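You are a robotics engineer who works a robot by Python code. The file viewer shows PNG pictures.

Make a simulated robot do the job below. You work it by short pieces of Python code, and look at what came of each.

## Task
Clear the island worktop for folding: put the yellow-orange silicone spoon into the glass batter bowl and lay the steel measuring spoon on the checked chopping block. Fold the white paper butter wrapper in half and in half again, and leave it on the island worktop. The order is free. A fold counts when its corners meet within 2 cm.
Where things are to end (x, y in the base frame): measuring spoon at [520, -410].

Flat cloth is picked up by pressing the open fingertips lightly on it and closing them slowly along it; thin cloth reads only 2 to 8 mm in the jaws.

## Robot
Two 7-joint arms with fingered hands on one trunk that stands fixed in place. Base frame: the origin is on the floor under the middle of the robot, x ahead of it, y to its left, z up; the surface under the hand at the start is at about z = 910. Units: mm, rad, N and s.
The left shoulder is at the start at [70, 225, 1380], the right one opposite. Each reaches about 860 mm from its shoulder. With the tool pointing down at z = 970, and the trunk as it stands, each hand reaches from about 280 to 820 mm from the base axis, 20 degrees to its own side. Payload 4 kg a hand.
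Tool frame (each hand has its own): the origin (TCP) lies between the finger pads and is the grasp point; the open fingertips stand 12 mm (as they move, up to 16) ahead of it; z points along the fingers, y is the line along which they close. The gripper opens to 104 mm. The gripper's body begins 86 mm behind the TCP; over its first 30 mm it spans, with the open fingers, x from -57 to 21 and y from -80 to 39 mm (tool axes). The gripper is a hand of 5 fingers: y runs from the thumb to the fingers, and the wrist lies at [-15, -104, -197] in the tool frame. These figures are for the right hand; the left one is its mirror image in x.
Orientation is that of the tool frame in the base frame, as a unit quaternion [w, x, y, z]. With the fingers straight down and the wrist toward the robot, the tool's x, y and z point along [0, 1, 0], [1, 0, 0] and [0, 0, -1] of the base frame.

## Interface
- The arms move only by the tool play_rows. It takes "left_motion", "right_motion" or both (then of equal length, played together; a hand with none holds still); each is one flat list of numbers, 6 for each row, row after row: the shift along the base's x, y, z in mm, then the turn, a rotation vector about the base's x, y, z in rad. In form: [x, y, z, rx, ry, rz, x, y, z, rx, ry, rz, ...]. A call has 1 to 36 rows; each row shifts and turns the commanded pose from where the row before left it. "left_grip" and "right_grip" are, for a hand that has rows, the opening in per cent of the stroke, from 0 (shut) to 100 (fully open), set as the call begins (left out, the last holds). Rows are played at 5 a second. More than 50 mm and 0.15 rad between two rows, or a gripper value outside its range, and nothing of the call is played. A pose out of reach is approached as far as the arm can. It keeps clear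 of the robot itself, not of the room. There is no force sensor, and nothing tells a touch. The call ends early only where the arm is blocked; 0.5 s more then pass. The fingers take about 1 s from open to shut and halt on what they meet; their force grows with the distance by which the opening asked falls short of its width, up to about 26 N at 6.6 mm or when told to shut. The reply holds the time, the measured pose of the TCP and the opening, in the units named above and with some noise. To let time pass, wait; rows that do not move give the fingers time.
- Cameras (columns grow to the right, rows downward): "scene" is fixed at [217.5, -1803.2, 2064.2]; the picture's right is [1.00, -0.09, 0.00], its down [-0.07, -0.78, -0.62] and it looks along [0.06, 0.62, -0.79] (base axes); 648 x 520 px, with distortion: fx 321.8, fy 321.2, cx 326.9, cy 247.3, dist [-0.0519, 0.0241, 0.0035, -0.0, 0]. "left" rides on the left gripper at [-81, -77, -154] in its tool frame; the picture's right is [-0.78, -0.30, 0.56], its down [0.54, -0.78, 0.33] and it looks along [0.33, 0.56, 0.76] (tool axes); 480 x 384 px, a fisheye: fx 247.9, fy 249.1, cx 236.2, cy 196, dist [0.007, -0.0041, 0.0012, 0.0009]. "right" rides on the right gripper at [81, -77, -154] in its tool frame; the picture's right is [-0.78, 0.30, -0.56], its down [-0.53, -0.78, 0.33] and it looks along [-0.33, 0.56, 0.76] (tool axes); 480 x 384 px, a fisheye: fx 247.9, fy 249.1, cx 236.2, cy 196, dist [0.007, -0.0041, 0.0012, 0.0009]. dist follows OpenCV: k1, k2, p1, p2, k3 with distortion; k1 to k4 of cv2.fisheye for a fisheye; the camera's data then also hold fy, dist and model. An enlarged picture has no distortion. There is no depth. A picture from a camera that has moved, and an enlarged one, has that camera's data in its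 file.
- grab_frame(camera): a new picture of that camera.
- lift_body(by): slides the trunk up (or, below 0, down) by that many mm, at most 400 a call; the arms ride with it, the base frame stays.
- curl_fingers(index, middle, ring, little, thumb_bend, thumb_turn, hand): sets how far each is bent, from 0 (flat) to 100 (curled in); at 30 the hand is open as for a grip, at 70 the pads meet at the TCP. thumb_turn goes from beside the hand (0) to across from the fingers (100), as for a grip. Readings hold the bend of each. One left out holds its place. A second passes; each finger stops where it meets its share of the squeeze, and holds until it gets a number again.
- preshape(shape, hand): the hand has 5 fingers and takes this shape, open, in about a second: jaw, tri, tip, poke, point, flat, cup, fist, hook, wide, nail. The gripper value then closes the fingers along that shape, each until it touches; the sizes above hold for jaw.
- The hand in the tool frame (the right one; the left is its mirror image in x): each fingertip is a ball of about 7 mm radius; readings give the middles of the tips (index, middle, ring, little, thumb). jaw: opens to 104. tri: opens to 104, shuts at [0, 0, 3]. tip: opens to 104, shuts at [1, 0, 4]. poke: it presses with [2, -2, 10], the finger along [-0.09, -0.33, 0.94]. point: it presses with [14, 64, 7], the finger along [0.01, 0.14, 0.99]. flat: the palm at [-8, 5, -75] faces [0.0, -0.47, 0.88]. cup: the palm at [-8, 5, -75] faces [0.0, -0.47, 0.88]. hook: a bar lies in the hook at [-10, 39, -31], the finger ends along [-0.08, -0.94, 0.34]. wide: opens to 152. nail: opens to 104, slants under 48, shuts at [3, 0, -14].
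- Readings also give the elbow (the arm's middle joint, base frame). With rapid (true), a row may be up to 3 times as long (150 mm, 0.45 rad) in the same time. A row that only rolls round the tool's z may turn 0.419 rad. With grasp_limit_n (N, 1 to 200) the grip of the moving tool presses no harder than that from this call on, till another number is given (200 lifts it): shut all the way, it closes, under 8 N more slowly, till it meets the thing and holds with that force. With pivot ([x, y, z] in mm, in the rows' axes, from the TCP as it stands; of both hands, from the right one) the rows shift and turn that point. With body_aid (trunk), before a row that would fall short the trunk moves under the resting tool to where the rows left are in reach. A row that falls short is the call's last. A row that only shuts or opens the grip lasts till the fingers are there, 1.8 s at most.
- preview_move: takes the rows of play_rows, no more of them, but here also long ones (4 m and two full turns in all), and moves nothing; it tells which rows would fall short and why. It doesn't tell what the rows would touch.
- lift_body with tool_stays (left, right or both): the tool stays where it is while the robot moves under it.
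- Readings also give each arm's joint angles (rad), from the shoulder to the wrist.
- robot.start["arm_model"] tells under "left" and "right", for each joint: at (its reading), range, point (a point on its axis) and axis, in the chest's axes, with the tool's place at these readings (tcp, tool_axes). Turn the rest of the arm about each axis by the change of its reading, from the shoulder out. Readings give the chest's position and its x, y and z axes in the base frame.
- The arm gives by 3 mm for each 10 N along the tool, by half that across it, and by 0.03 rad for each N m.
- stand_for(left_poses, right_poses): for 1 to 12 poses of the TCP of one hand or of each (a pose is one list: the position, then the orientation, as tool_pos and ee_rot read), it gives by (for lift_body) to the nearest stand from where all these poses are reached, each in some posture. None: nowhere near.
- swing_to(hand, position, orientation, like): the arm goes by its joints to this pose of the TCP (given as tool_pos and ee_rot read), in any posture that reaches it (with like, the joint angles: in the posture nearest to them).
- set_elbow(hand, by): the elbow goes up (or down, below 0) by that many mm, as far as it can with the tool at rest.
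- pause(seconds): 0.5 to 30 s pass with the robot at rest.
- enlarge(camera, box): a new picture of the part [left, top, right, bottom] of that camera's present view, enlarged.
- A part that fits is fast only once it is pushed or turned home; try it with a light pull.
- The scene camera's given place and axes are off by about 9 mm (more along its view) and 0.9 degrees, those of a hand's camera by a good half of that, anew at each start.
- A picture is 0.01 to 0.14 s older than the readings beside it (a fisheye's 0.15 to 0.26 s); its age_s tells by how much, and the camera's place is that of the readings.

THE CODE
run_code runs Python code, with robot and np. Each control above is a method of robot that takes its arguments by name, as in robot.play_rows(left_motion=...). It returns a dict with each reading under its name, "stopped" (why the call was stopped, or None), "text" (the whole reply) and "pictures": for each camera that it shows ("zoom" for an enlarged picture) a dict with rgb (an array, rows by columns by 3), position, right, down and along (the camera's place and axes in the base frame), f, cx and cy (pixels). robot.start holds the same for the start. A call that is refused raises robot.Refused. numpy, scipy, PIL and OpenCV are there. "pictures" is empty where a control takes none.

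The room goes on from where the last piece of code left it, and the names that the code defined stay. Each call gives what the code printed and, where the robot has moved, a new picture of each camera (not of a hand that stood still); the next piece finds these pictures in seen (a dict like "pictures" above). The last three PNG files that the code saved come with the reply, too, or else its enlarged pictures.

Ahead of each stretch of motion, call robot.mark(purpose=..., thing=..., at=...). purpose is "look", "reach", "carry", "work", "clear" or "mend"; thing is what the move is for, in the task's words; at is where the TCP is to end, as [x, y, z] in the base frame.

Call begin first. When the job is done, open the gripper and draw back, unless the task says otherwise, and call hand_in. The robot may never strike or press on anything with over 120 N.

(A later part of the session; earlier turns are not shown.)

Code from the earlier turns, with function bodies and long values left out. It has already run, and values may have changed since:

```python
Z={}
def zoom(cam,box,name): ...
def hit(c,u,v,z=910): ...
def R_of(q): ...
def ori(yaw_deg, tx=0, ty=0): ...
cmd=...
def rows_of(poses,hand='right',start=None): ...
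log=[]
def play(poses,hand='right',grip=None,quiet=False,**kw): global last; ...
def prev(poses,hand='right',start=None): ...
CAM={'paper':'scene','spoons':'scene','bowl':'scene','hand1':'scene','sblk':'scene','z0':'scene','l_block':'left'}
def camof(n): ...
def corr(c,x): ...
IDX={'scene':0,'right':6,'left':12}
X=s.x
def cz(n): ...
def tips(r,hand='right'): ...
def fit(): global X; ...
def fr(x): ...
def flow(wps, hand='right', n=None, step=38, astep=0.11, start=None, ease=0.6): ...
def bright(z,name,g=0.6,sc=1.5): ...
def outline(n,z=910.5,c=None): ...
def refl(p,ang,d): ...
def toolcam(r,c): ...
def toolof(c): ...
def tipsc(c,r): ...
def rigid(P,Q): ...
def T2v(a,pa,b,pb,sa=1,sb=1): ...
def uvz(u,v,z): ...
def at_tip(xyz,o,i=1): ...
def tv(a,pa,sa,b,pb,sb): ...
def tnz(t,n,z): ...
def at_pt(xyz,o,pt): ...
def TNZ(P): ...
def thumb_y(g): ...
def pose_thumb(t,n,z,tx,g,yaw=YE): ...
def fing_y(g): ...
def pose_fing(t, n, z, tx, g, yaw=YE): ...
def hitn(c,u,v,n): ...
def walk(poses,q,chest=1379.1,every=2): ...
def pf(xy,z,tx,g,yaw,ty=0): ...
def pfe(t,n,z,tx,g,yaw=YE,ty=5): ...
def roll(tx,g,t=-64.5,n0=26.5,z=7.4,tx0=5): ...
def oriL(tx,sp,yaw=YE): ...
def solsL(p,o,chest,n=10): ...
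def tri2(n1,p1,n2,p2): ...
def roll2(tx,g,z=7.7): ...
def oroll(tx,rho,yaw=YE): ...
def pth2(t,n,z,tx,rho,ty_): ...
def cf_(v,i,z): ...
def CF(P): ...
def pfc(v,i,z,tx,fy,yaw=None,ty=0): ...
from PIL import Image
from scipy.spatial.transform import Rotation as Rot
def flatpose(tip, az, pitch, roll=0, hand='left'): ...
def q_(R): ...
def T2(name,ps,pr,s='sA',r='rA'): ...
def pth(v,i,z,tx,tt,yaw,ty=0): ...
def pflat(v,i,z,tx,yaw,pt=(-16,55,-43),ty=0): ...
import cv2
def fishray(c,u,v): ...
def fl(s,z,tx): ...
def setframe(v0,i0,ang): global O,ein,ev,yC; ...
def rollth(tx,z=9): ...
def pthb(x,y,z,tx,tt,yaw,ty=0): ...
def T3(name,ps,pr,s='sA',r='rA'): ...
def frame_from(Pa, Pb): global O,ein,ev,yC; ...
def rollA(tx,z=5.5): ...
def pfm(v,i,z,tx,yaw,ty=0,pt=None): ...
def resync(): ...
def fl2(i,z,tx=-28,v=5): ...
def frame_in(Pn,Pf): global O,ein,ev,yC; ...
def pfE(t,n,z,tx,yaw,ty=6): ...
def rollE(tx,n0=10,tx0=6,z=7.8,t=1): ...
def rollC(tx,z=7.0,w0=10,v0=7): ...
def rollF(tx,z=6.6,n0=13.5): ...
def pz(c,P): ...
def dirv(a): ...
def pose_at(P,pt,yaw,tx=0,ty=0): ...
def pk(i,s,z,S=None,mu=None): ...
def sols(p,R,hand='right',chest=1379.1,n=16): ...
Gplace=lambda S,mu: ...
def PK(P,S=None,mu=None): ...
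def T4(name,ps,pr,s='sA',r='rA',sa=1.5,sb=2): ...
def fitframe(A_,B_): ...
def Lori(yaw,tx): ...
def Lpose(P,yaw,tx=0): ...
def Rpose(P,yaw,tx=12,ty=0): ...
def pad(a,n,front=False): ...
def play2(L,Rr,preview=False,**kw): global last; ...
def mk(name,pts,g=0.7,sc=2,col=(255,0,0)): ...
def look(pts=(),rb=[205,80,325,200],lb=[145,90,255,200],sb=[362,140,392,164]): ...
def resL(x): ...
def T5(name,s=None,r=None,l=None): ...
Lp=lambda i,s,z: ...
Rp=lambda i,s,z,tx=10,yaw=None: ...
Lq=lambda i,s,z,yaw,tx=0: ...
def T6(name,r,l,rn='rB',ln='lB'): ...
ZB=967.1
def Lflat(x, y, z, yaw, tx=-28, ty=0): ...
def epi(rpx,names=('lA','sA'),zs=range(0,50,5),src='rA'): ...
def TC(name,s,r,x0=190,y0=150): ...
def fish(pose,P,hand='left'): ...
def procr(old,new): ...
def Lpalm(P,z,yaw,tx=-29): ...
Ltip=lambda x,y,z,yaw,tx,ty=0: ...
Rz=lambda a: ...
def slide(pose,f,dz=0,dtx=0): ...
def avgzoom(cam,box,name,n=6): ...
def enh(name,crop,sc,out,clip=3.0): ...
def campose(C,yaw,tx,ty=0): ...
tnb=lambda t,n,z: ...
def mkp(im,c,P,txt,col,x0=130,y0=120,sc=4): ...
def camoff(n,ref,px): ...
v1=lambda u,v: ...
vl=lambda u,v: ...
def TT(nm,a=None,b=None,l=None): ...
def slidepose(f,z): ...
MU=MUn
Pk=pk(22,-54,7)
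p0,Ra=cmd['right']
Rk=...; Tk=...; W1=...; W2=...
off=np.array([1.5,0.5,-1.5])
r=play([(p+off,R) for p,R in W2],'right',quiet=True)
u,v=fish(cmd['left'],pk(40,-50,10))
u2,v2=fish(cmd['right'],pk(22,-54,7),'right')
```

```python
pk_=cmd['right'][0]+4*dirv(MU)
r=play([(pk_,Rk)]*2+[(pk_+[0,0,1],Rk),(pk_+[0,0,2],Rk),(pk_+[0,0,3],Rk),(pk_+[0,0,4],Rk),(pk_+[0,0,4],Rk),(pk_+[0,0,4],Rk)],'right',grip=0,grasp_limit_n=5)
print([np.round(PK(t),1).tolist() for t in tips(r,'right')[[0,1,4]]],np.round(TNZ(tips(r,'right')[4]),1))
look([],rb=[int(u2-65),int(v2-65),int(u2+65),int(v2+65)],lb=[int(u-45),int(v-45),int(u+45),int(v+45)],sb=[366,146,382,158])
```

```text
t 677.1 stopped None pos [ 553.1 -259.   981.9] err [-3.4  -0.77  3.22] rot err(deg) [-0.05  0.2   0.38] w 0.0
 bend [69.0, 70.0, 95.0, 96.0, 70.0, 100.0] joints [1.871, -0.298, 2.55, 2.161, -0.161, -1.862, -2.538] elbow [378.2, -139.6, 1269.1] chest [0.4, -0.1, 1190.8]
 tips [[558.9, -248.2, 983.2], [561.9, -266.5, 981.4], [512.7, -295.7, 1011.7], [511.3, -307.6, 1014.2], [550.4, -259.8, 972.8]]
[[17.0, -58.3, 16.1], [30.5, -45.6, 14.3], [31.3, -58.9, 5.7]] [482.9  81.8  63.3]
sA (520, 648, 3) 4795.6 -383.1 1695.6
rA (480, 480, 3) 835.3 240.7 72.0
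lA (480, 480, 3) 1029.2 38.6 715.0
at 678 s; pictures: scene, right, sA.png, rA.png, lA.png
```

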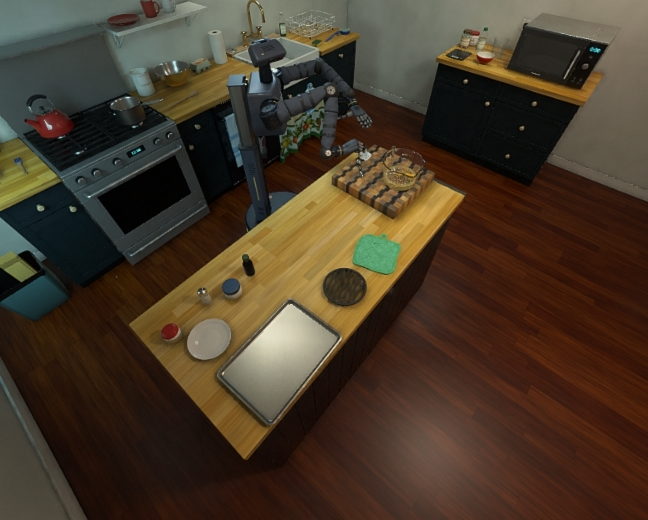

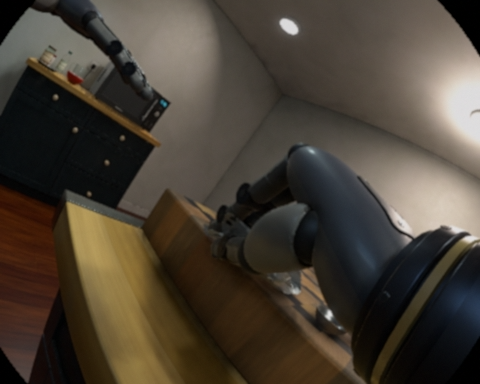

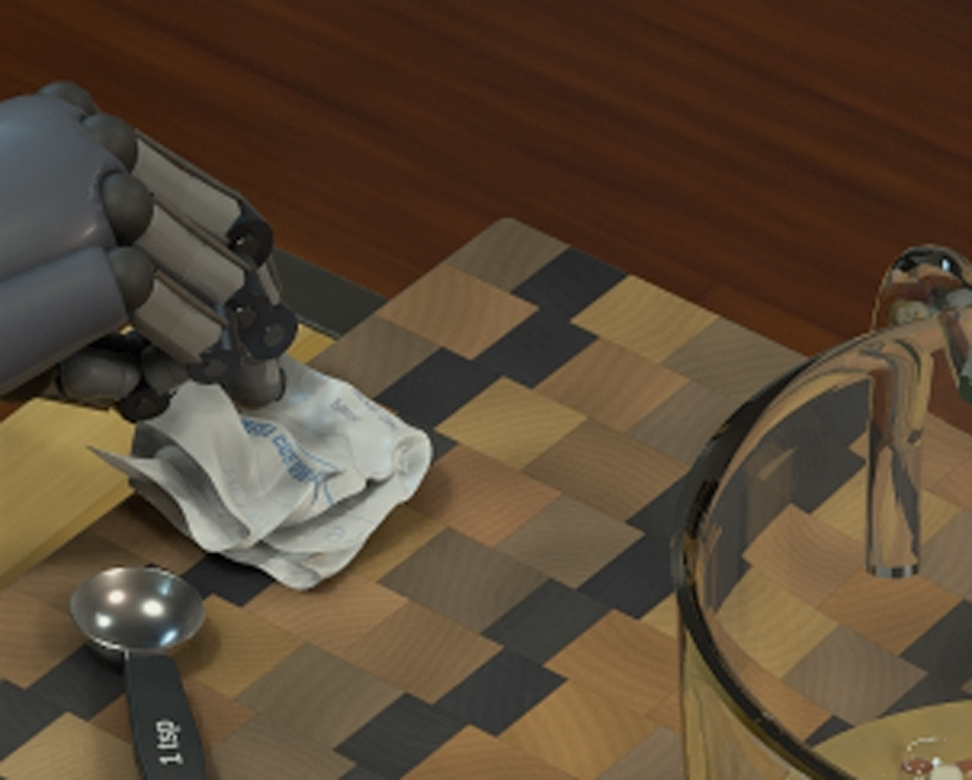

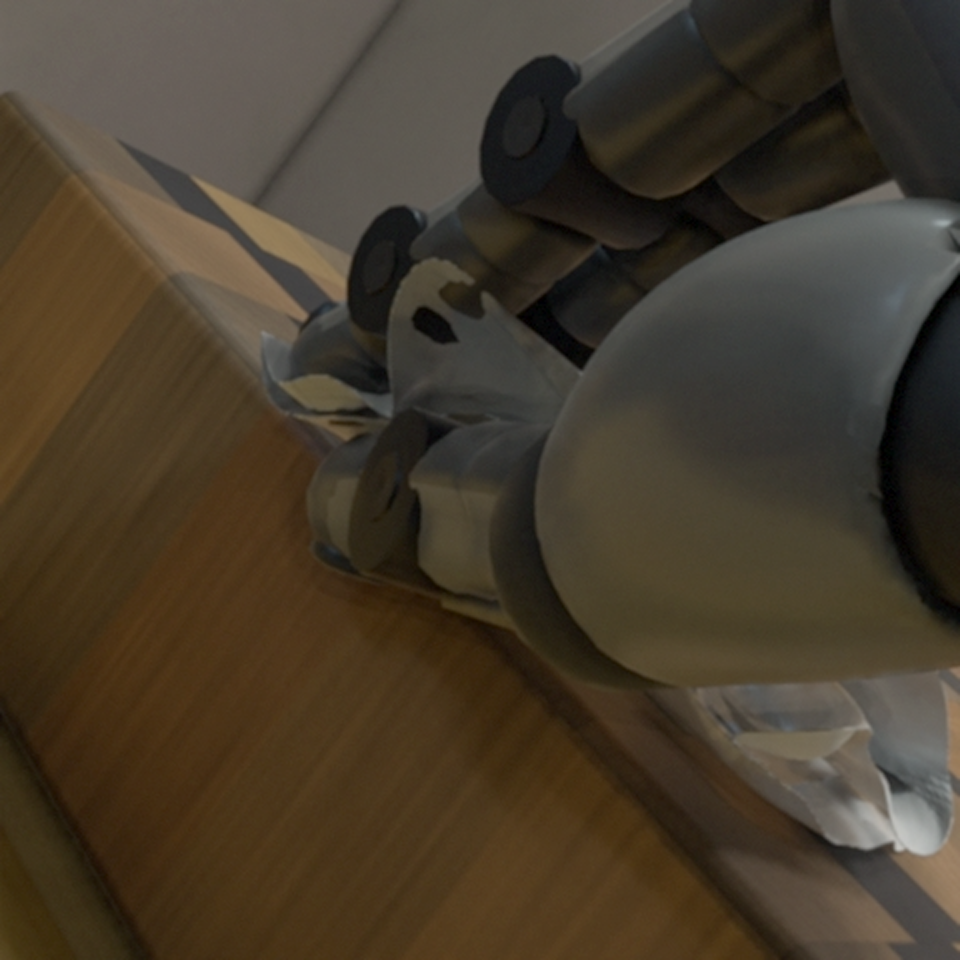

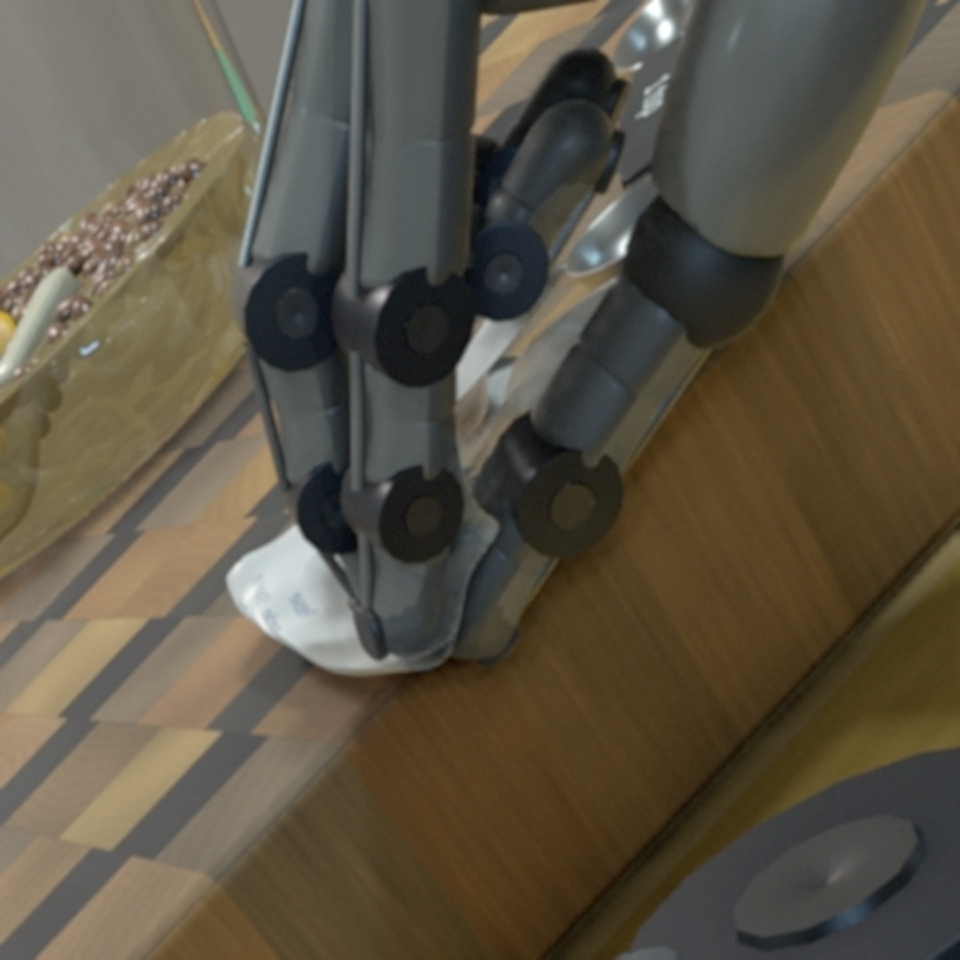

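```python
p0,Ra=cmd['right']
Pd=tnz(50,135,27); Rd=ori(-32,-43)
Wc=flow([(p0+[2,-2,30],ori(13,-49)),(tnb(470,112,82),ori(8,-45)),(tnb(350,140,98),ori(-5,-42)),(tnb(190,145,80),ori(-20,-42)),(tnz(75,140,85),ori(-30,-42)),(Pd,Rd)],'right',step=34,astep=0.1)
print(len(Wc),Pd)
for p,R in Wc: print(np.round(TNZ(p)-[0,0,57.6]),end=' ')
r=prev(Wc)
```

```text
20 [ 280.57 -602.39  936.5 ]
[489.  86.  26.] [488.  88.  43.] [483.  97.  64.] [471. 111.  82.] [452. 123.  88.] [422. 131.  93.] [385. 136.  97.] [349. 140.  98.] [313. 144.  97.] [277. 145.  94.] [241. 146.  89.] [206. 145.  83.] [172. 145.  76.] [138. 144.  65.] [108. 143.  52.] [ 85. 141.  37.] [ 70. 139.  21.] [ 60. 138.   2.] [ 54. 136. -16.] [ 50. 135. -31.] every row is in reach
right fingertips at the last pose, as now bent (base frame): [[288.0, -598.0, 938.0], [279.0, -613.0, 937.0], [228.0, -602.0, 975.0], [217.0, -609.0, 979.0], [276.0, -601.0, 930.0]]
at 678 s; pictures: scene
```

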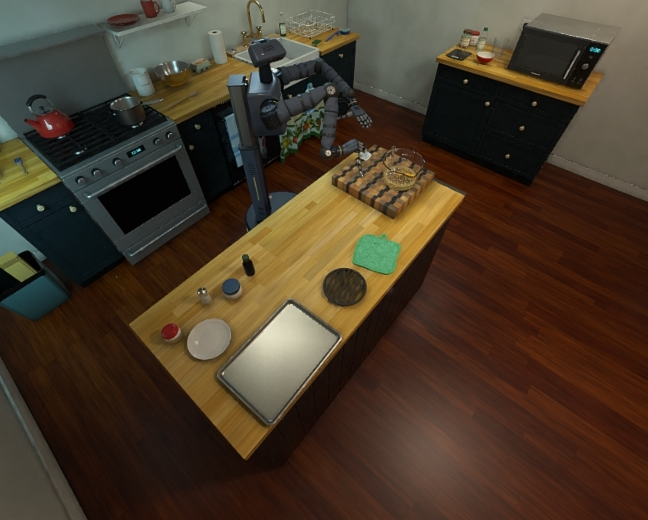

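```python
robot.mark(purpose='carry',thing='white paper butter wrapper',at=[float(v) for v in Pd])
r=play(Wc[:17],'right')
def sbox(P,w=8,h=6):
    c=Z['gscene']; u,v=pz(corr(c,X[IDX['scene']:IDX['scene']+6]),P); return [int(u-w),int(v-h),int(u+w),int(v+h)]
print(sbox(cmd['right'][0]))
look([],rb=[140,130,340,330],lb=None,sb=sbox(cmd['right'][0]+[20,-20,-20]))
```

```text
t 681.4 stopped None pos [ 294.7 -594.6  988.7] err [-3.06 -3.33  0.68] rot err(deg) [ 0.17 -0.2   0.35] w 0.0
 bend [68.0, 71.0, 98.0, 99.0, 70.0, 100.0] joints [2.206, 0.705, 2.039, 2.276, -0.649, -1.836, -2.758] elbow [265.9, -452.5, 1324.1] chest [0.5, 0.5, 1189.8]
 tips [[304.0, -589.5, 986.7], [295.5, -604.6, 986.9], [243.7, -594.0, 1029.0], [233.6, -601.4, 1033.0], [291.1, -592.6, 980.1]]
[313, 184, 329, 196]
sA (520, 648, 3) 4795.6 352.1 1027.7
rA (480, 480, 3) 504.2 229.4 151.6
at 681 s; pictures: scene, right, sA.png, rA.png
```

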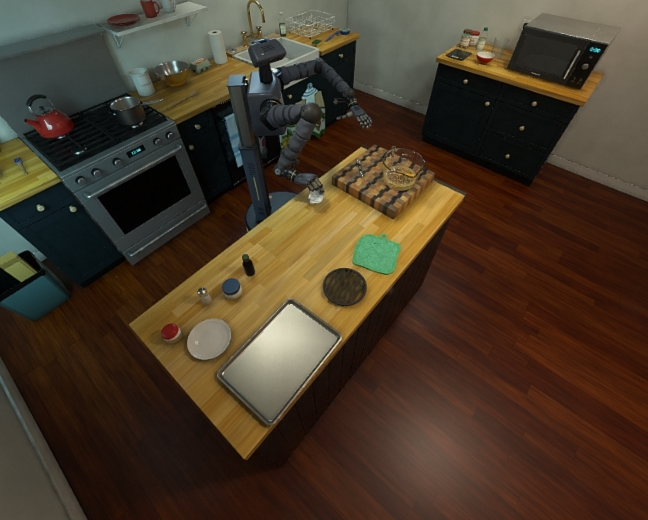

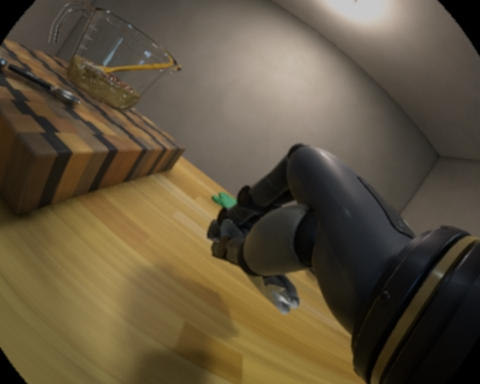

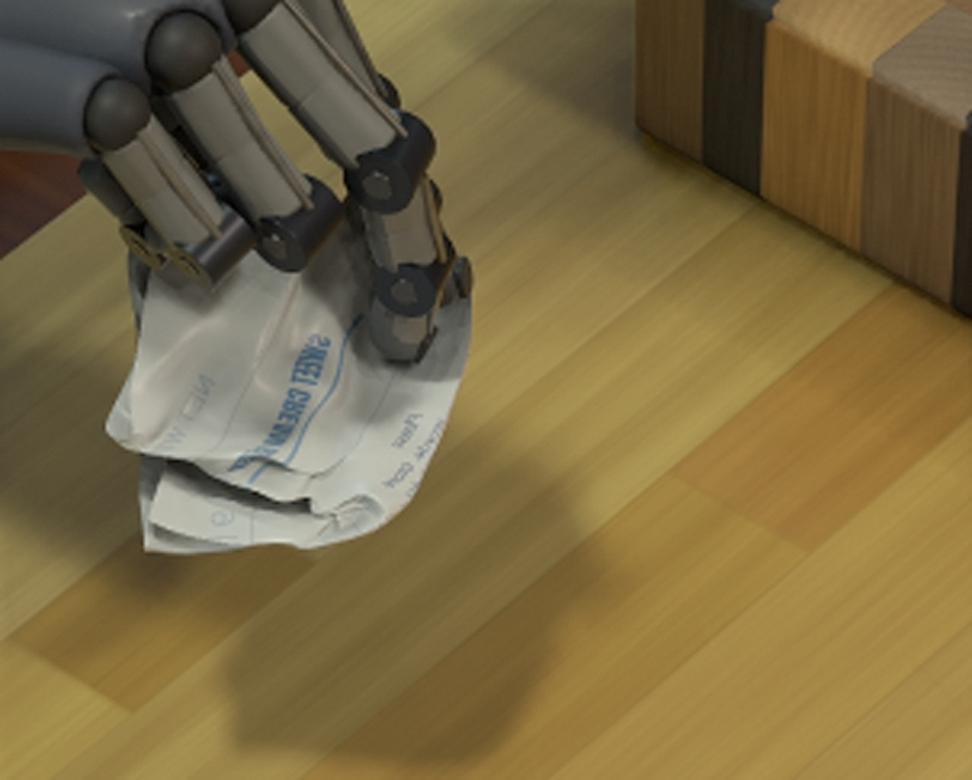

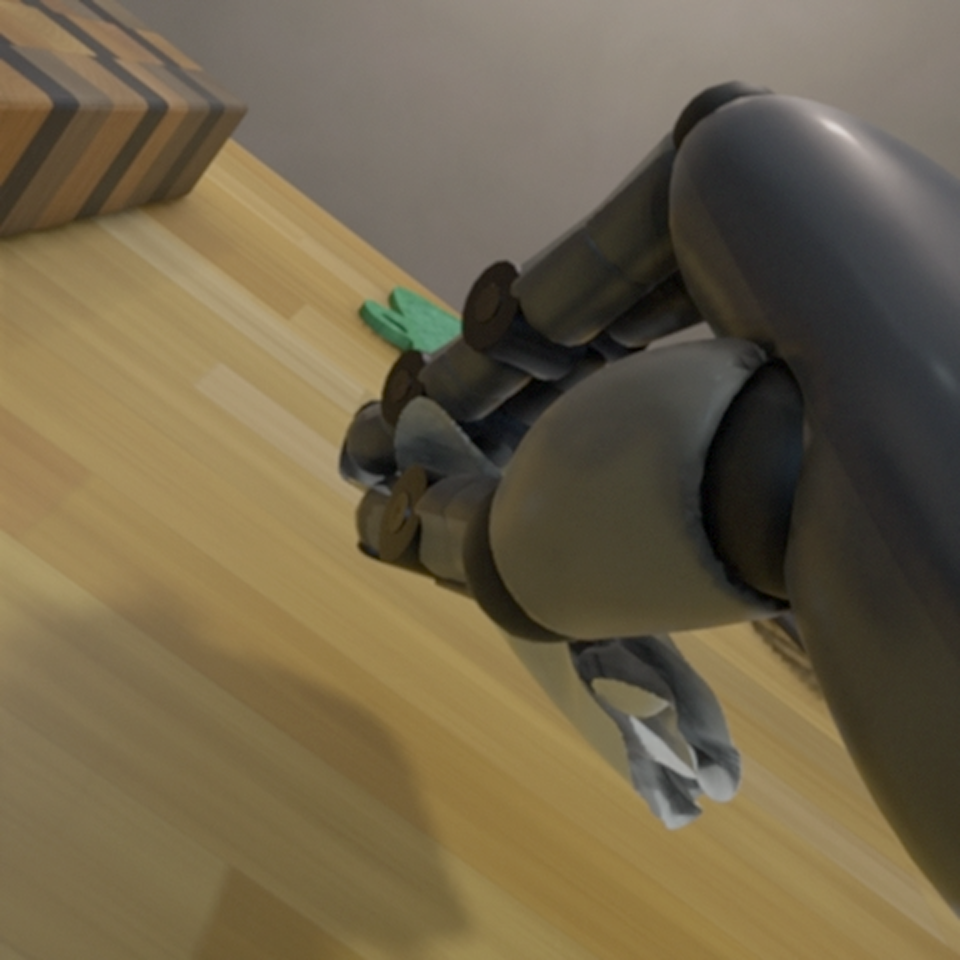

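```python
r=play(Wc[17:]+[(Pd+[0,0,-1],Rd)],'right',quiet=True)
fw=dirv(-32); lf=dirv(58)
g=(Pd-75*fw+30*lf+[0,0,70],ori(-38,-28))
robot.mark(purpose='clear',thing='white paper butter wrapper',at=[float(v) for v in g[0]])
Wr=[(Pd+[0,0,0],Rd),(Pd+[0,0,1],Rd),(Pd+[0,0,1.5],Rd)]+flow([(Pd-22*fw+14*lf+[0,0,2],Rd),(Pd-52*fw+28*lf+[0,0,10],ori(-33,-41)),g],'right',step=18,start=(Pd+[0,0,1.5],Rd))
r=play(Wr,'right',grip=30,grasp_limit_n=200)
Pc=Pd+[10,-30,-18]; u,v=fish(cmd['right'],Pc,'right'); print(u,v)
look([],rb=[int(u-65),int(v-65),int(u+65),int(v+65)],lb=None,sb=sbox(Pc))
```

```text
t 685.0 stopped None pos [ 238.  -539.8  980. ] err [  5.14  -2.6  -26.5 ] rot err(deg) [-2.59 -3.78  2.09] w 29.7
 bend [58.0, 58.0, 95.0, 96.0, 59.0, 100.0] joints [2.162, 0.675, 1.953, 2.517, -0.689, -1.89, -2.779] elbow [277.1, -444.8, 1320.9] chest [0.2, 0.5, 1187.7]
 tips [[260.0, -544.5, 988.5], [249.6, -559.7, 988.4], [195.2, -539.5, 1022.6], [183.2, -546.9, 1027.6], [223.5, -528.6, 964.4]]
217.0 239.0
sA (520, 648, 3) 4795.6 412.4 862.8
rA (480, 480, 3) 831.6 314.0 77.5
at 685 s; pictures: scene, right, sA.png, rA.png
```

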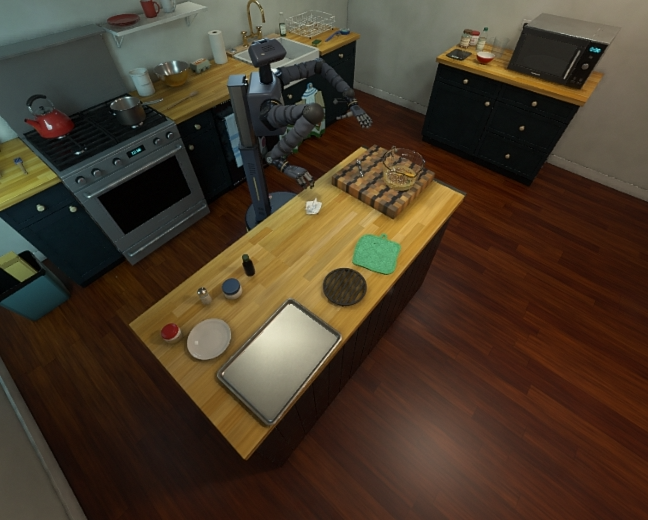

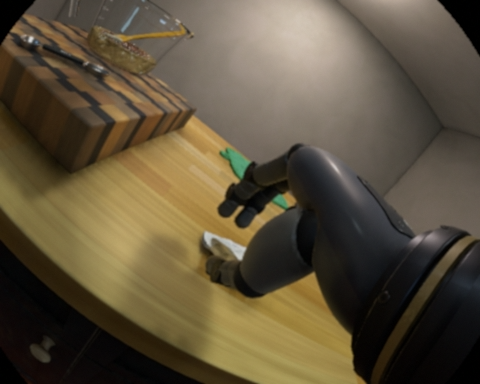

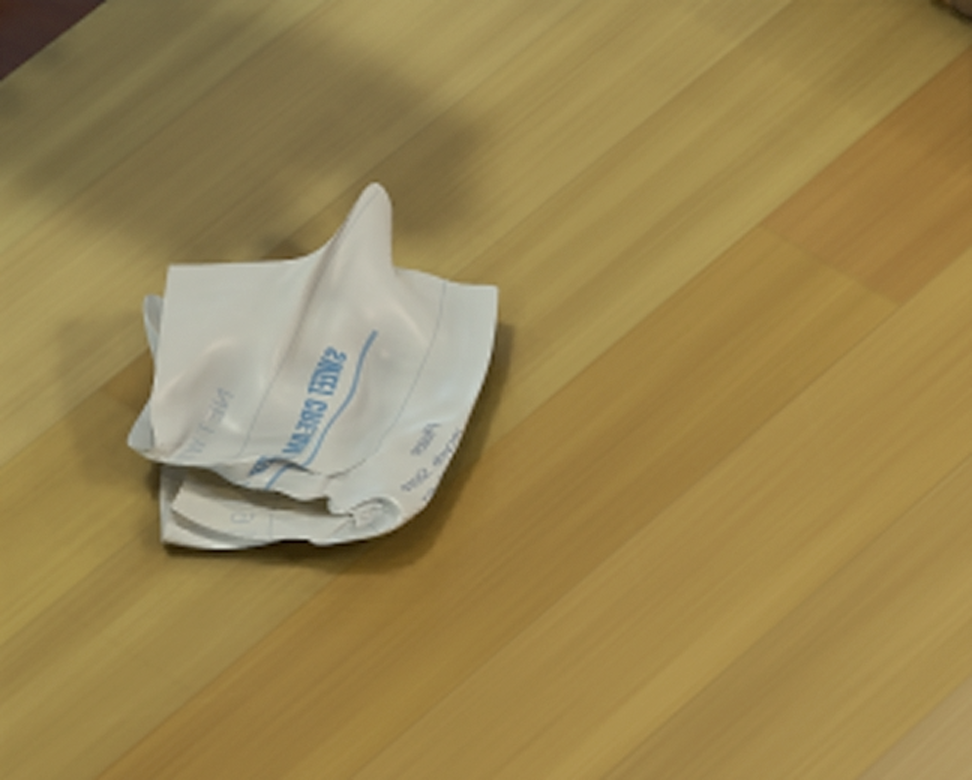

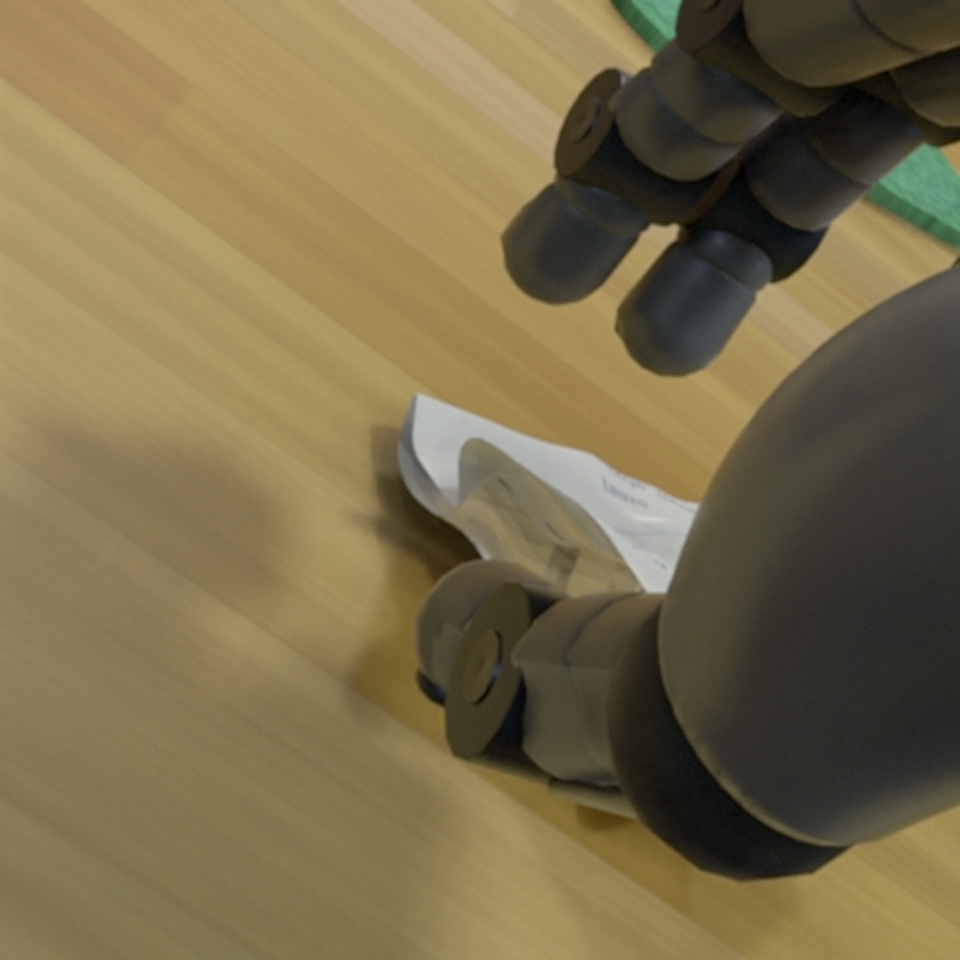

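```python
resync()
ZT=909.5
def hs(u,v,z,n='sA'): return hit(cz(n),u/1.5,v/1.5,ZT+z)
c2_=hs(165,545,3); RC=hs(400,525,5); SW=T5('SW',s=(497,287),r=(416,395)); L_=T5('L',s=(375,184),r=(470,440))
print(c2_,RC,SW-[0,0,ZT],L_-[0,0,ZT])
e,mu,S,res=procr(np.array([(72,12),(15,2.5),(8,-73)]),np.array([c2_[:2],RC[:2],SW[:2]])); print(mu%360,S,np.round(res,1))
SP=np.array([S[0],S[1],ZT]); MU=mu%360
print('L',np.round(PK(L_),1),'tn com',np.round(TNZ(pk(42,-30,0))))
for z in (20,30,40): print('N',z,np.round(PK(hs(168,266,z)),1),'A',np.round(PK(hs(146,297,z-4)),1))
```

```text
SW [ 295.  -600.4  920.5] pk [456.5 -80.3 -46.6] [0.4 0.4]
L [ 269.4 -582.4  938.2] pk [ 455.9 -111.5  -28.9] [0.2 0.2]
[ 215.97 -666.74  912.5 ] [ 268.28 -667.44  914.5 ] [ 294.96 -600.36   11.03] [ 269.43 -582.41   28.68]
167.0 [ 286.21 -670.97] [[ 2.6 -0.3]
 [-2.7  2.6]
 [ 0.1 -2.3]]
L [ 36.3 -82.5  28.7] tn com [  9. 136.   0.]
N 20 [ 80.4 -58.7  20. ] A [ 84.5 -52.3  16. ]
N 30 [ 78.  -48.4  30. ] A [ 82. -42.  26.]
N 40 [ 75.6 -38.1  40. ] A [ 79.6 -31.8  36. ]
at 685 s; pictures: none, as the robot has not moved
```

```python
p,R=cmd['right']; Wr_=p+R.apply([-15,-104,-197]); print(Wr_)
zoom('scene',sbox((Wr_+p)/2,26,20),'sB'); CAM['sB']='scene'
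c=cz('sB'); im=(255*(Z['sB']['rgb']/255.)**0.55).astype('uint8'); im=np.ascontiguousarray(cv2.resize(im,None,fx=1.5,fy=1.5,interpolation=cv2.INTER_CUBIC))
u,v=pz(c,Wr_)*1.5; s=c['f']*1.5/np.linalg.norm(np.array(c['position'])-Wr_)
for rr in (30,40,50): cv2.circle(im,(int(u),int(v)),int(rr*s),(255,0,0),1)
for t in [(-8,5,-75),(-15,-60,-135)]:
    u,v=pz(c,p+R.apply(t))*1.5; cv2.circle(im,(int(u),int(v)),3,(0,255,0),-1)
Image.fromarray(im).save('sB.png'); print(s)
```

```text
[  72.08 -438.66 1089.96]
sB (520, 648, 3) 3970.1 770.0 1209.9
3.5574482869374178
at 685 s; pictures: sB.png
```

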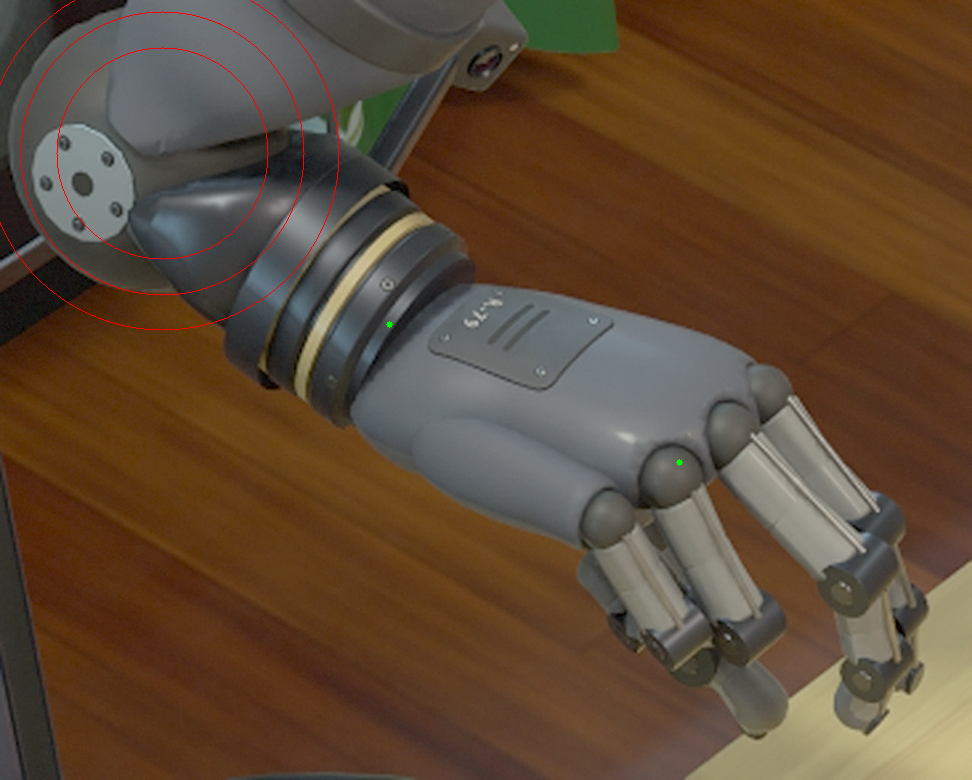

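```python
UR=np.array([-45,-5,-80.])
def Rpalm(P,z,yaw,tx=-33,roll=16):
    R=Rot.from_rotvec(np.radians(roll)*dirv(yaw))*ori(yaw,tx,0)
    return (np.array([P[0],P[1],ZT+z])-R.apply(UR),R)
yw=-85; Cc=pk(75,-47,0)
fin=Rpalm(Cc,0,yw)
pts={'index':(12.8,96,-23.6),'middle':(-10.8,106,-18.5),'ring':(-32,98,-24.6),'little':(-54.5,75,-36.6),'thumb':(40,56,-47),'thMCP':(55,-15,-80),'palm':(-8,5,-75),'cuff':(-13,-58,-165),'wrist':(-15,-104,-197),'cam':(81,-77,-154)}
for k,t in pts.items(): P=fin[0]+fin[1].apply(t); print(k,np.round(PK(P),1),'tn',np.round(TNZ(P)[:2]))
Wp=flow([Rpalm(Cc+[-8,25,0],85,-62,-31,8),Rpalm(Cc+[4,-5,0],50,yw),Rpalm(Cc+[2,-2,0],28,yw),Rpalm(Cc,12,yw)],'right',step=22,astep=0.1)+[Rpalm(Cc,8,yw),Rpalm(Cc,5,yw),Rpalm(Cc,5,yw)]
print(len(Wp)); 
for p,R in Wp: print(np.round(PK(p+R.apply(UR))).astype(int),np.round(TNZ(p+R.apply(pts['cam']))).astype(int),end=' | ')
r=prev(Wp+[Rpalm(Cc,-4,yw)])
```

```text
index [-11.5  46.3  23.3] tn [-27. 222.]
middle [ 6.9 64.  18. ] tn [-52. 216.]
ring [29.6 60.8 12.8] tn [-62. 195.]
little [57.5 42.7  4.3] tn [-61. 162.]
thumb [-22.6  -6.   28.8] tn [ 23. 204.]
thMCP [-15.3 -85.1  22.3] tn [ 86. 155.]
palm [ 38.1 -47.3  11.4] tn [ 25. 130.]
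cuff [  84.9 -139.2   49.6] tn [78. 42.]
wrist [ 104.5 -191.7   50.8] tn [112.  -3.]
cam [  -3.1 -178.2   56.7] tn [158.  95.]
17
[132 -92 130] [125 -89 156] | [125 -89 123] [133 -75 151] | [116 -86 115] [141 -57 145] | [107 -82 106] [150 -37 140] | [ 98 -77  97] [157 -15 134] | [ 90 -72  88] [161   8 130] | [ 85 -65  79] [162  29 125] | [ 80 -55  72] [160  52 120] | [ 75 -46  66] [157  73 117] | [ 72 -41  58] [156  91 112] | [ 70 -43  49] [157 102 106] | [ 72 -45  34] [158  99  90] | [ 74 -46  21] [158  97  77] | [ 75 -47  12] [158  95  69] | [ 75 -47   8] [158  95  65] | [ 75 -47   5] [158  95  62] | [ 75 -47   5] [158  95  62] | every row is in reach
right fingertips at the last pose, as now bent (base frame): [[294.0, -672.0, 866.0], [277.0, -675.0, 862.0], [247.0, -620.0, 889.0], [234.0, -616.0, 891.0], [289.0, -634.0, 840.0]]
at 685 s; pictures: scene
```

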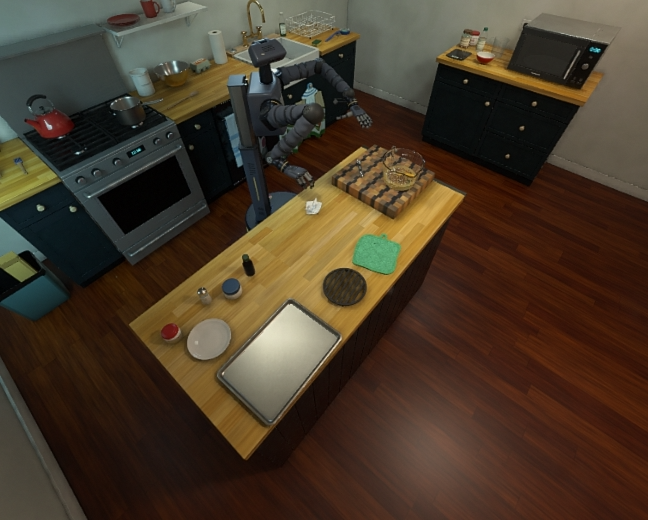

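```python
robot.mark(purpose='work',thing='white paper butter wrapper',at=[float(v) for v in fin[0]])
r=robot.preshape(shape='flat',hand='right'); last=r
print(r['right_shape'],r['right_fingertips'])
assert r['right_fingertips'][1][1]>95
r=play(Wp,'right')
def ustate(r):
    p=np.array(r['right_tool_pos']); R=R_of(r['right_ee_rot']); print('U',np.round(PK(p+R.apply(UR)),1),'cmd',np.round(PK(cmd['right'][0]+cmd['right'][1].apply(UR)),1),'tips z',np.round(tips(r,'right')[:,2]-ZT,1))
ustate(r)
look([],rb=[200,110,340,250],lb=None,sb=sbox(pk(42,-35,10)))
```

```text
flat [[12.5, 93.6, -22.6], [-11.2, 99.5, -13.4], [-32.7, 89.3, -15.3], [-55.8, 65.6, -27.7], [43.8, 54.8, -47.1]]
t 689.6 stopped None pos [ 285.9 -652.5  865.4] err [-2.73 -1.93  0.37] rot err(deg) [ 0.76  0.14 -0.16] w 95.9
 bend [1.0, 0.0, 0.0, 0.0, 32.0, 0.0] joints [1.778, 0.454, 2.553, 2.068, 0.518, -1.138, -2.248] elbow [359.9, -378.3, 1234.0] chest [0.3, 1.4, 1190.7]
 tips [[283.2, -720.7, 938.5], [261.9, -734.6, 931.9], [240.9, -725.2, 925.4], [217.9, -702.0, 918.3], [307.8, -674.1, 944.1]]
U [ 76.9 -44.1   6.1] cmd [ 75. -47.   5.] tips z [29.  22.4 15.9  8.8 34.6]
sA (520, 648, 3) 4795.6 531.8 877.6
rA (480, 480, 3) 777.6 118.8 297.5
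at 690 s; pictures: scene, right, sA.png, rA.png
```

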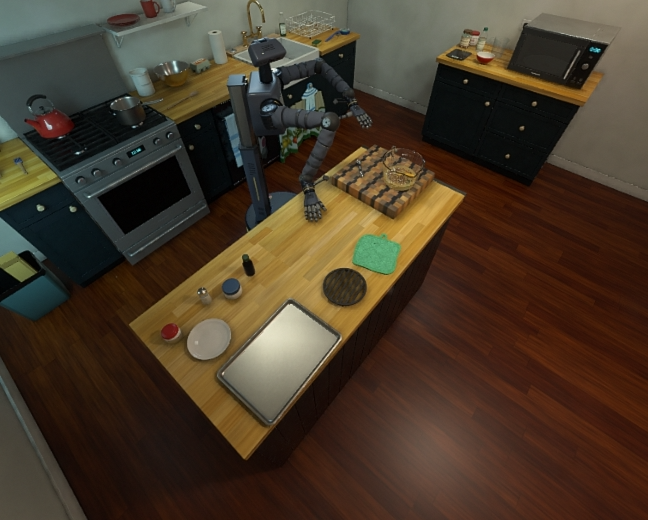

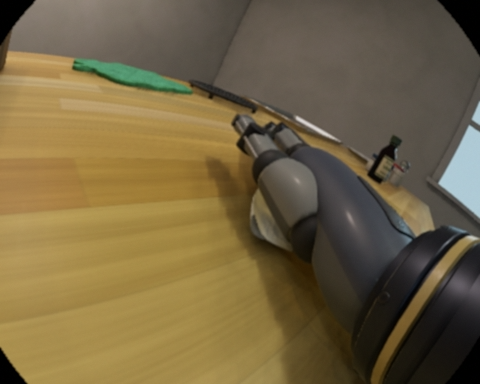

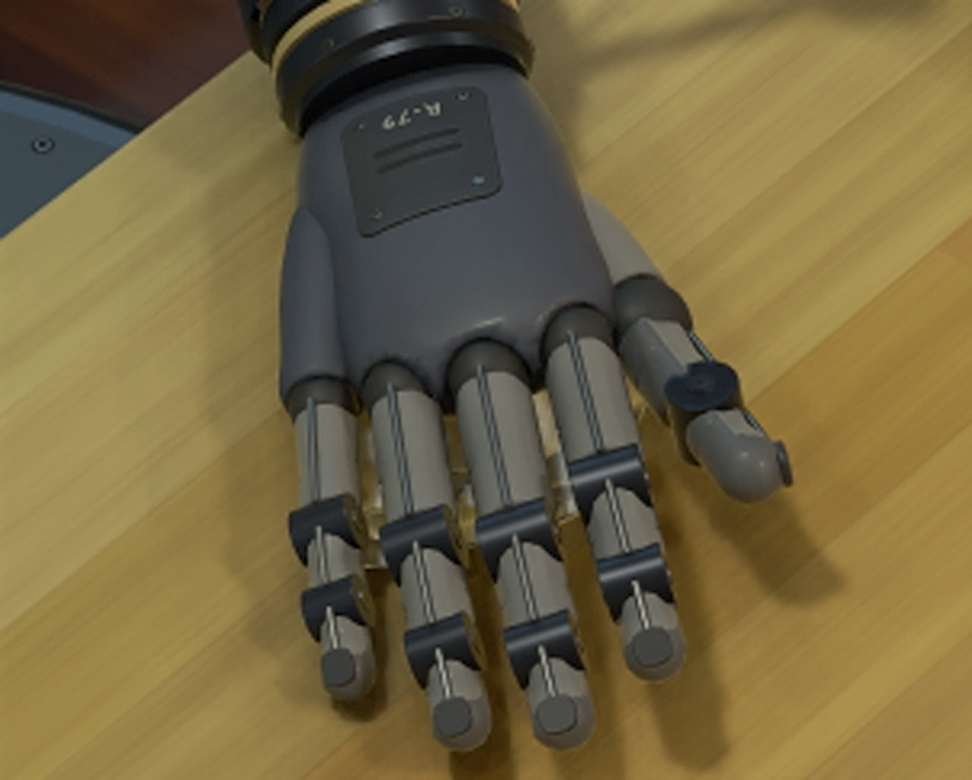

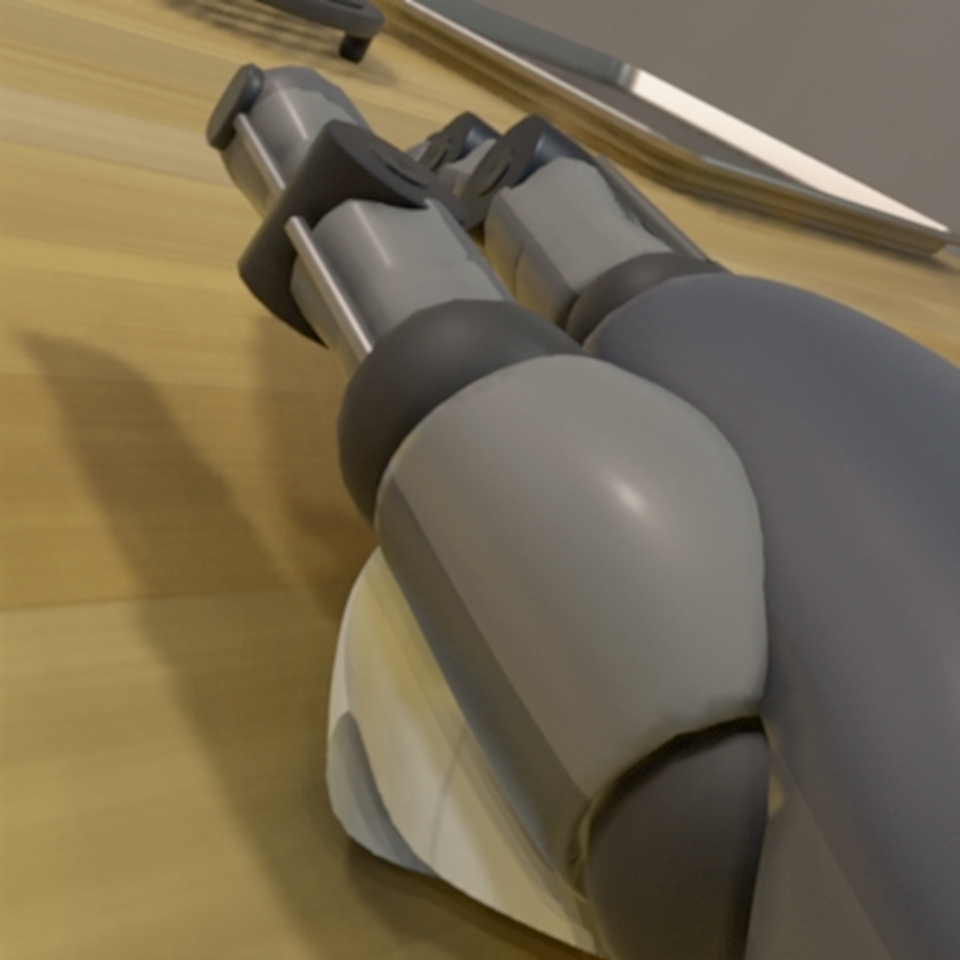

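```python
w=[Rpalm(Cc,3,yw,-33.3,14.5),Rpalm(Cc,1,yw,-33.5,13),Rpalm(Cc,-0.5,yw,-33.5,13),Rpalm(Cc,-0.5,yw,-33.5,13)]
r=play(w,'right'); ustate(r)
look([],rb=[220,150,360,290],lb=None,sb=sbox(pk(42,-35,10)))
```

```text
t 690.5 stopped None pos [ 282.1 -652.   858.9] err [-3.82 -0.63  2.09] rot err(deg) [ 2.35  1.01 -0.23] w 95.9
 bend [1.0, 0.0, 0.0, 0.0, 32.0, 0.0] joints [1.744, 0.394, 2.524, 2.061, 0.532, -1.054, -2.248] elbow [369.9, -363.1, 1230.2] chest [0.3, 2.6, 1191.5]
 tips [[284.2, -721.3, 930.9], [262.4, -735.1, 925.6], [241.0, -725.5, 920.7], [217.6, -702.2, 915.5], [309.1, -674.8, 935.7]]
U [ 77.1 -43.9   4.4] cmd [ 75.  -47.   -0.5] tips z [21.4 16.1 11.2  6.  26.2]
sA (520, 648, 3) 4795.6 531.8 877.6
rA (480, 480, 3) 745.5 51.0 153.9
at 691 s; pictures: scene, right, sA.png, rA.png
```

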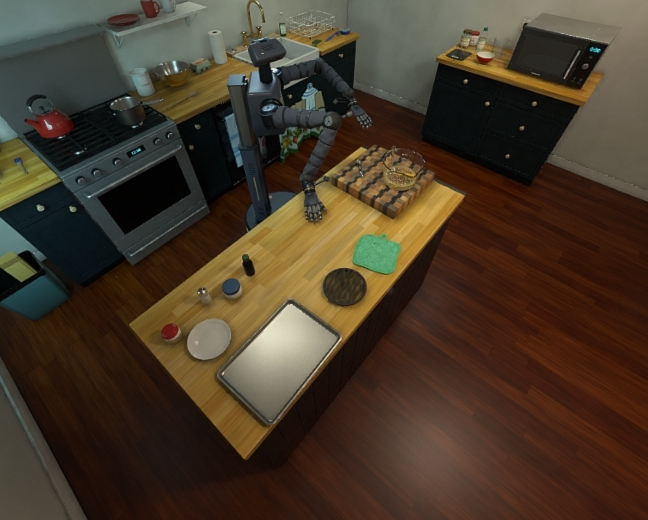

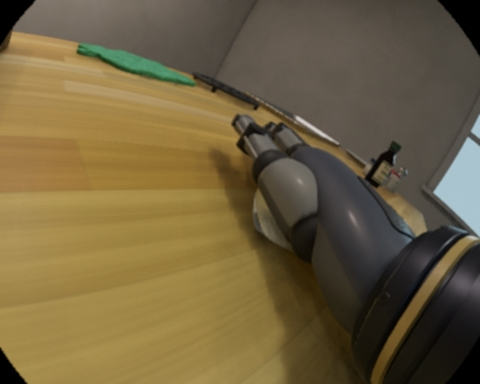

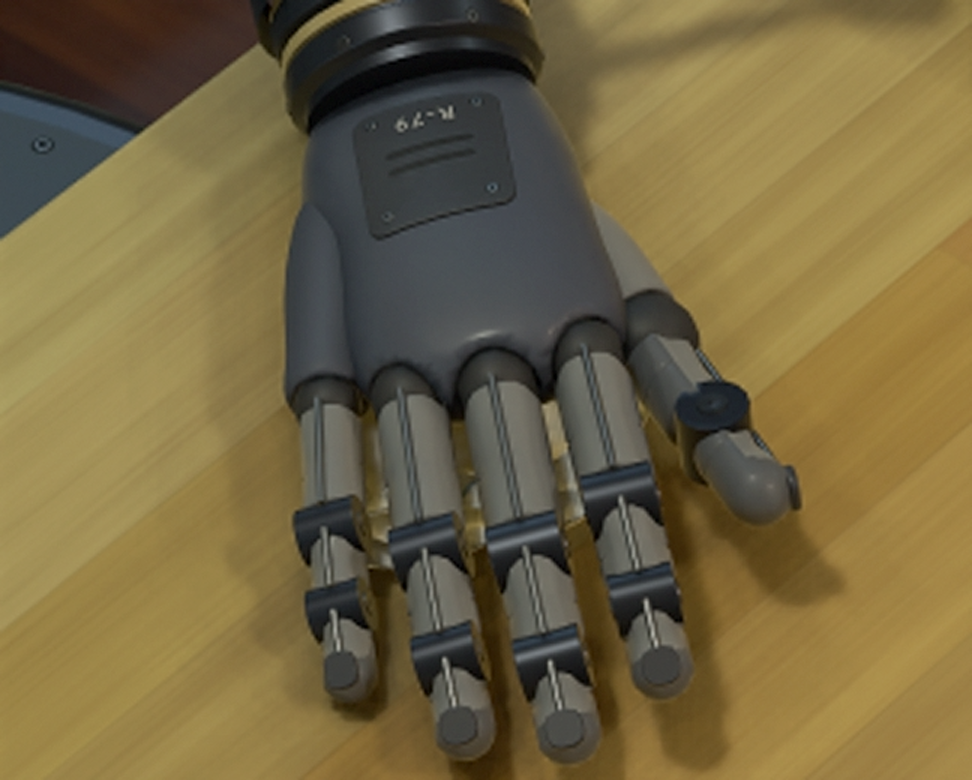

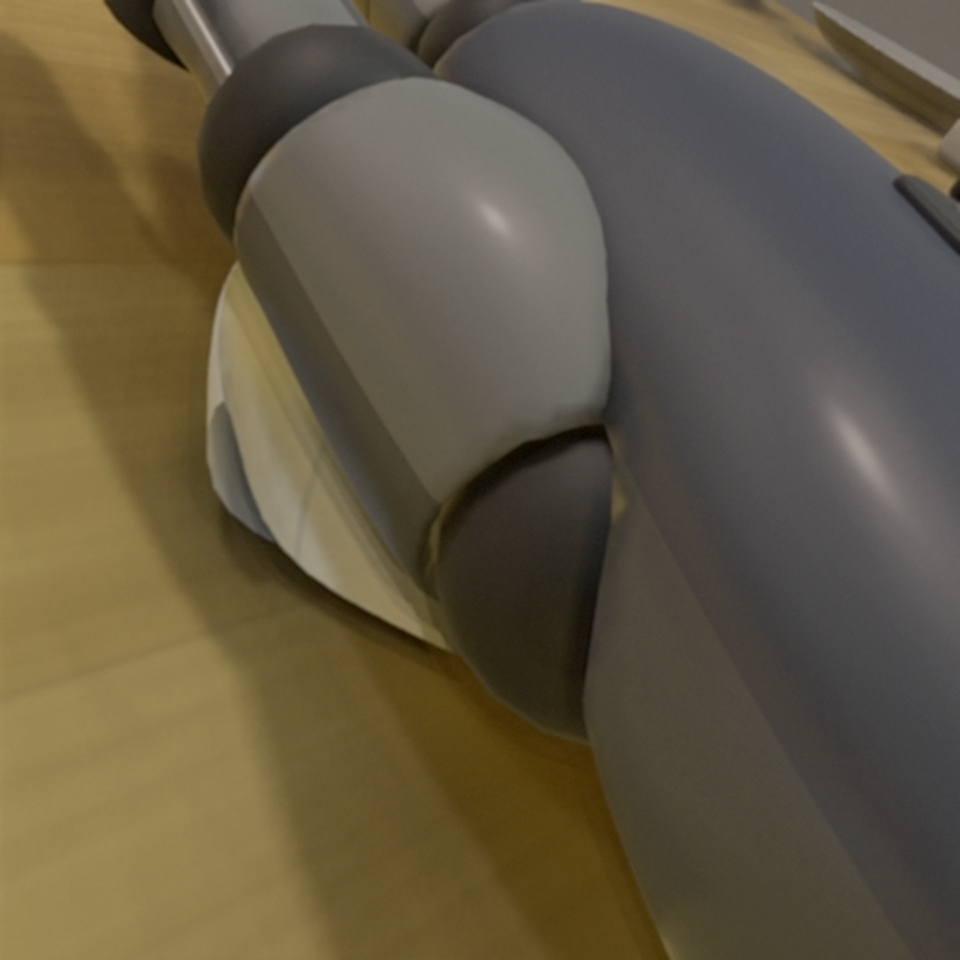

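```python
def wz(r):
    p=np.array(r['right_tool_pos']); R=R_of(r['right_ee_rot']); return np.round(TNZ(p+R.apply([-15,-104,-197])),1), np.round(TNZ(cmd['right'][0]+cmd['right'][1].apply([-15,-104,-197])),1)
print(wz(last),wz(log[-2]))
w=[Rpalm(Cc,1,yw,-30,13),Rpalm(Cc,1,yw,-27.5,12),Rpalm(Cc,1,yw,-27.5,12)]
r=play(w,'right'); ustate(r); print(wz(r))
look([],rb=[220,150,360,290],lb=None,sb=sbox(pk(42,-35,10)))
```

```text
(array([110.4,   1.1,  58.9]), array([114.6,  -1.4,  48.1])) (array([108.6,  -2.2,  58.8]), array([114.6,  -1.4,  48.1]))
t 691.6 stopped None pos [ 280.2 -645.9  854.6] err [-5.17 -1.46  1.9 ] rot err(deg) [-0.86  0.21  0.05] w 95.9
 bend [1.0, 0.0, 0.0, 0.0, 32.0, 0.0] joints [1.721, 0.349, 2.48, 2.08, 0.457, -1.009, -2.159] elbow [375.7, -353.4, 1218.5] chest [-0.1, 1.2, 1189.1]
 tips [[285.0, -718.3, 923.4], [263.6, -732.4, 917.8], [242.1, -724.6, 914.7], [216.7, -702.3, 913.7], [308.8, -671.3, 930.0]]
U [ 79.7 -45.2   2.6] cmd [ 75. -47.   1.] tips z [13.9  8.3  5.2  4.2 20.5]
(array([106.2,  -2.5,  63.4]), array([109.5,   1.2,  64. ]))
sA (520, 648, 3) 4795.6 531.8 877.6
rA (480, 480, 3) 745.5 51.0 153.9
at 692 s; pictures: scene, right, sA.png, rA.png
```

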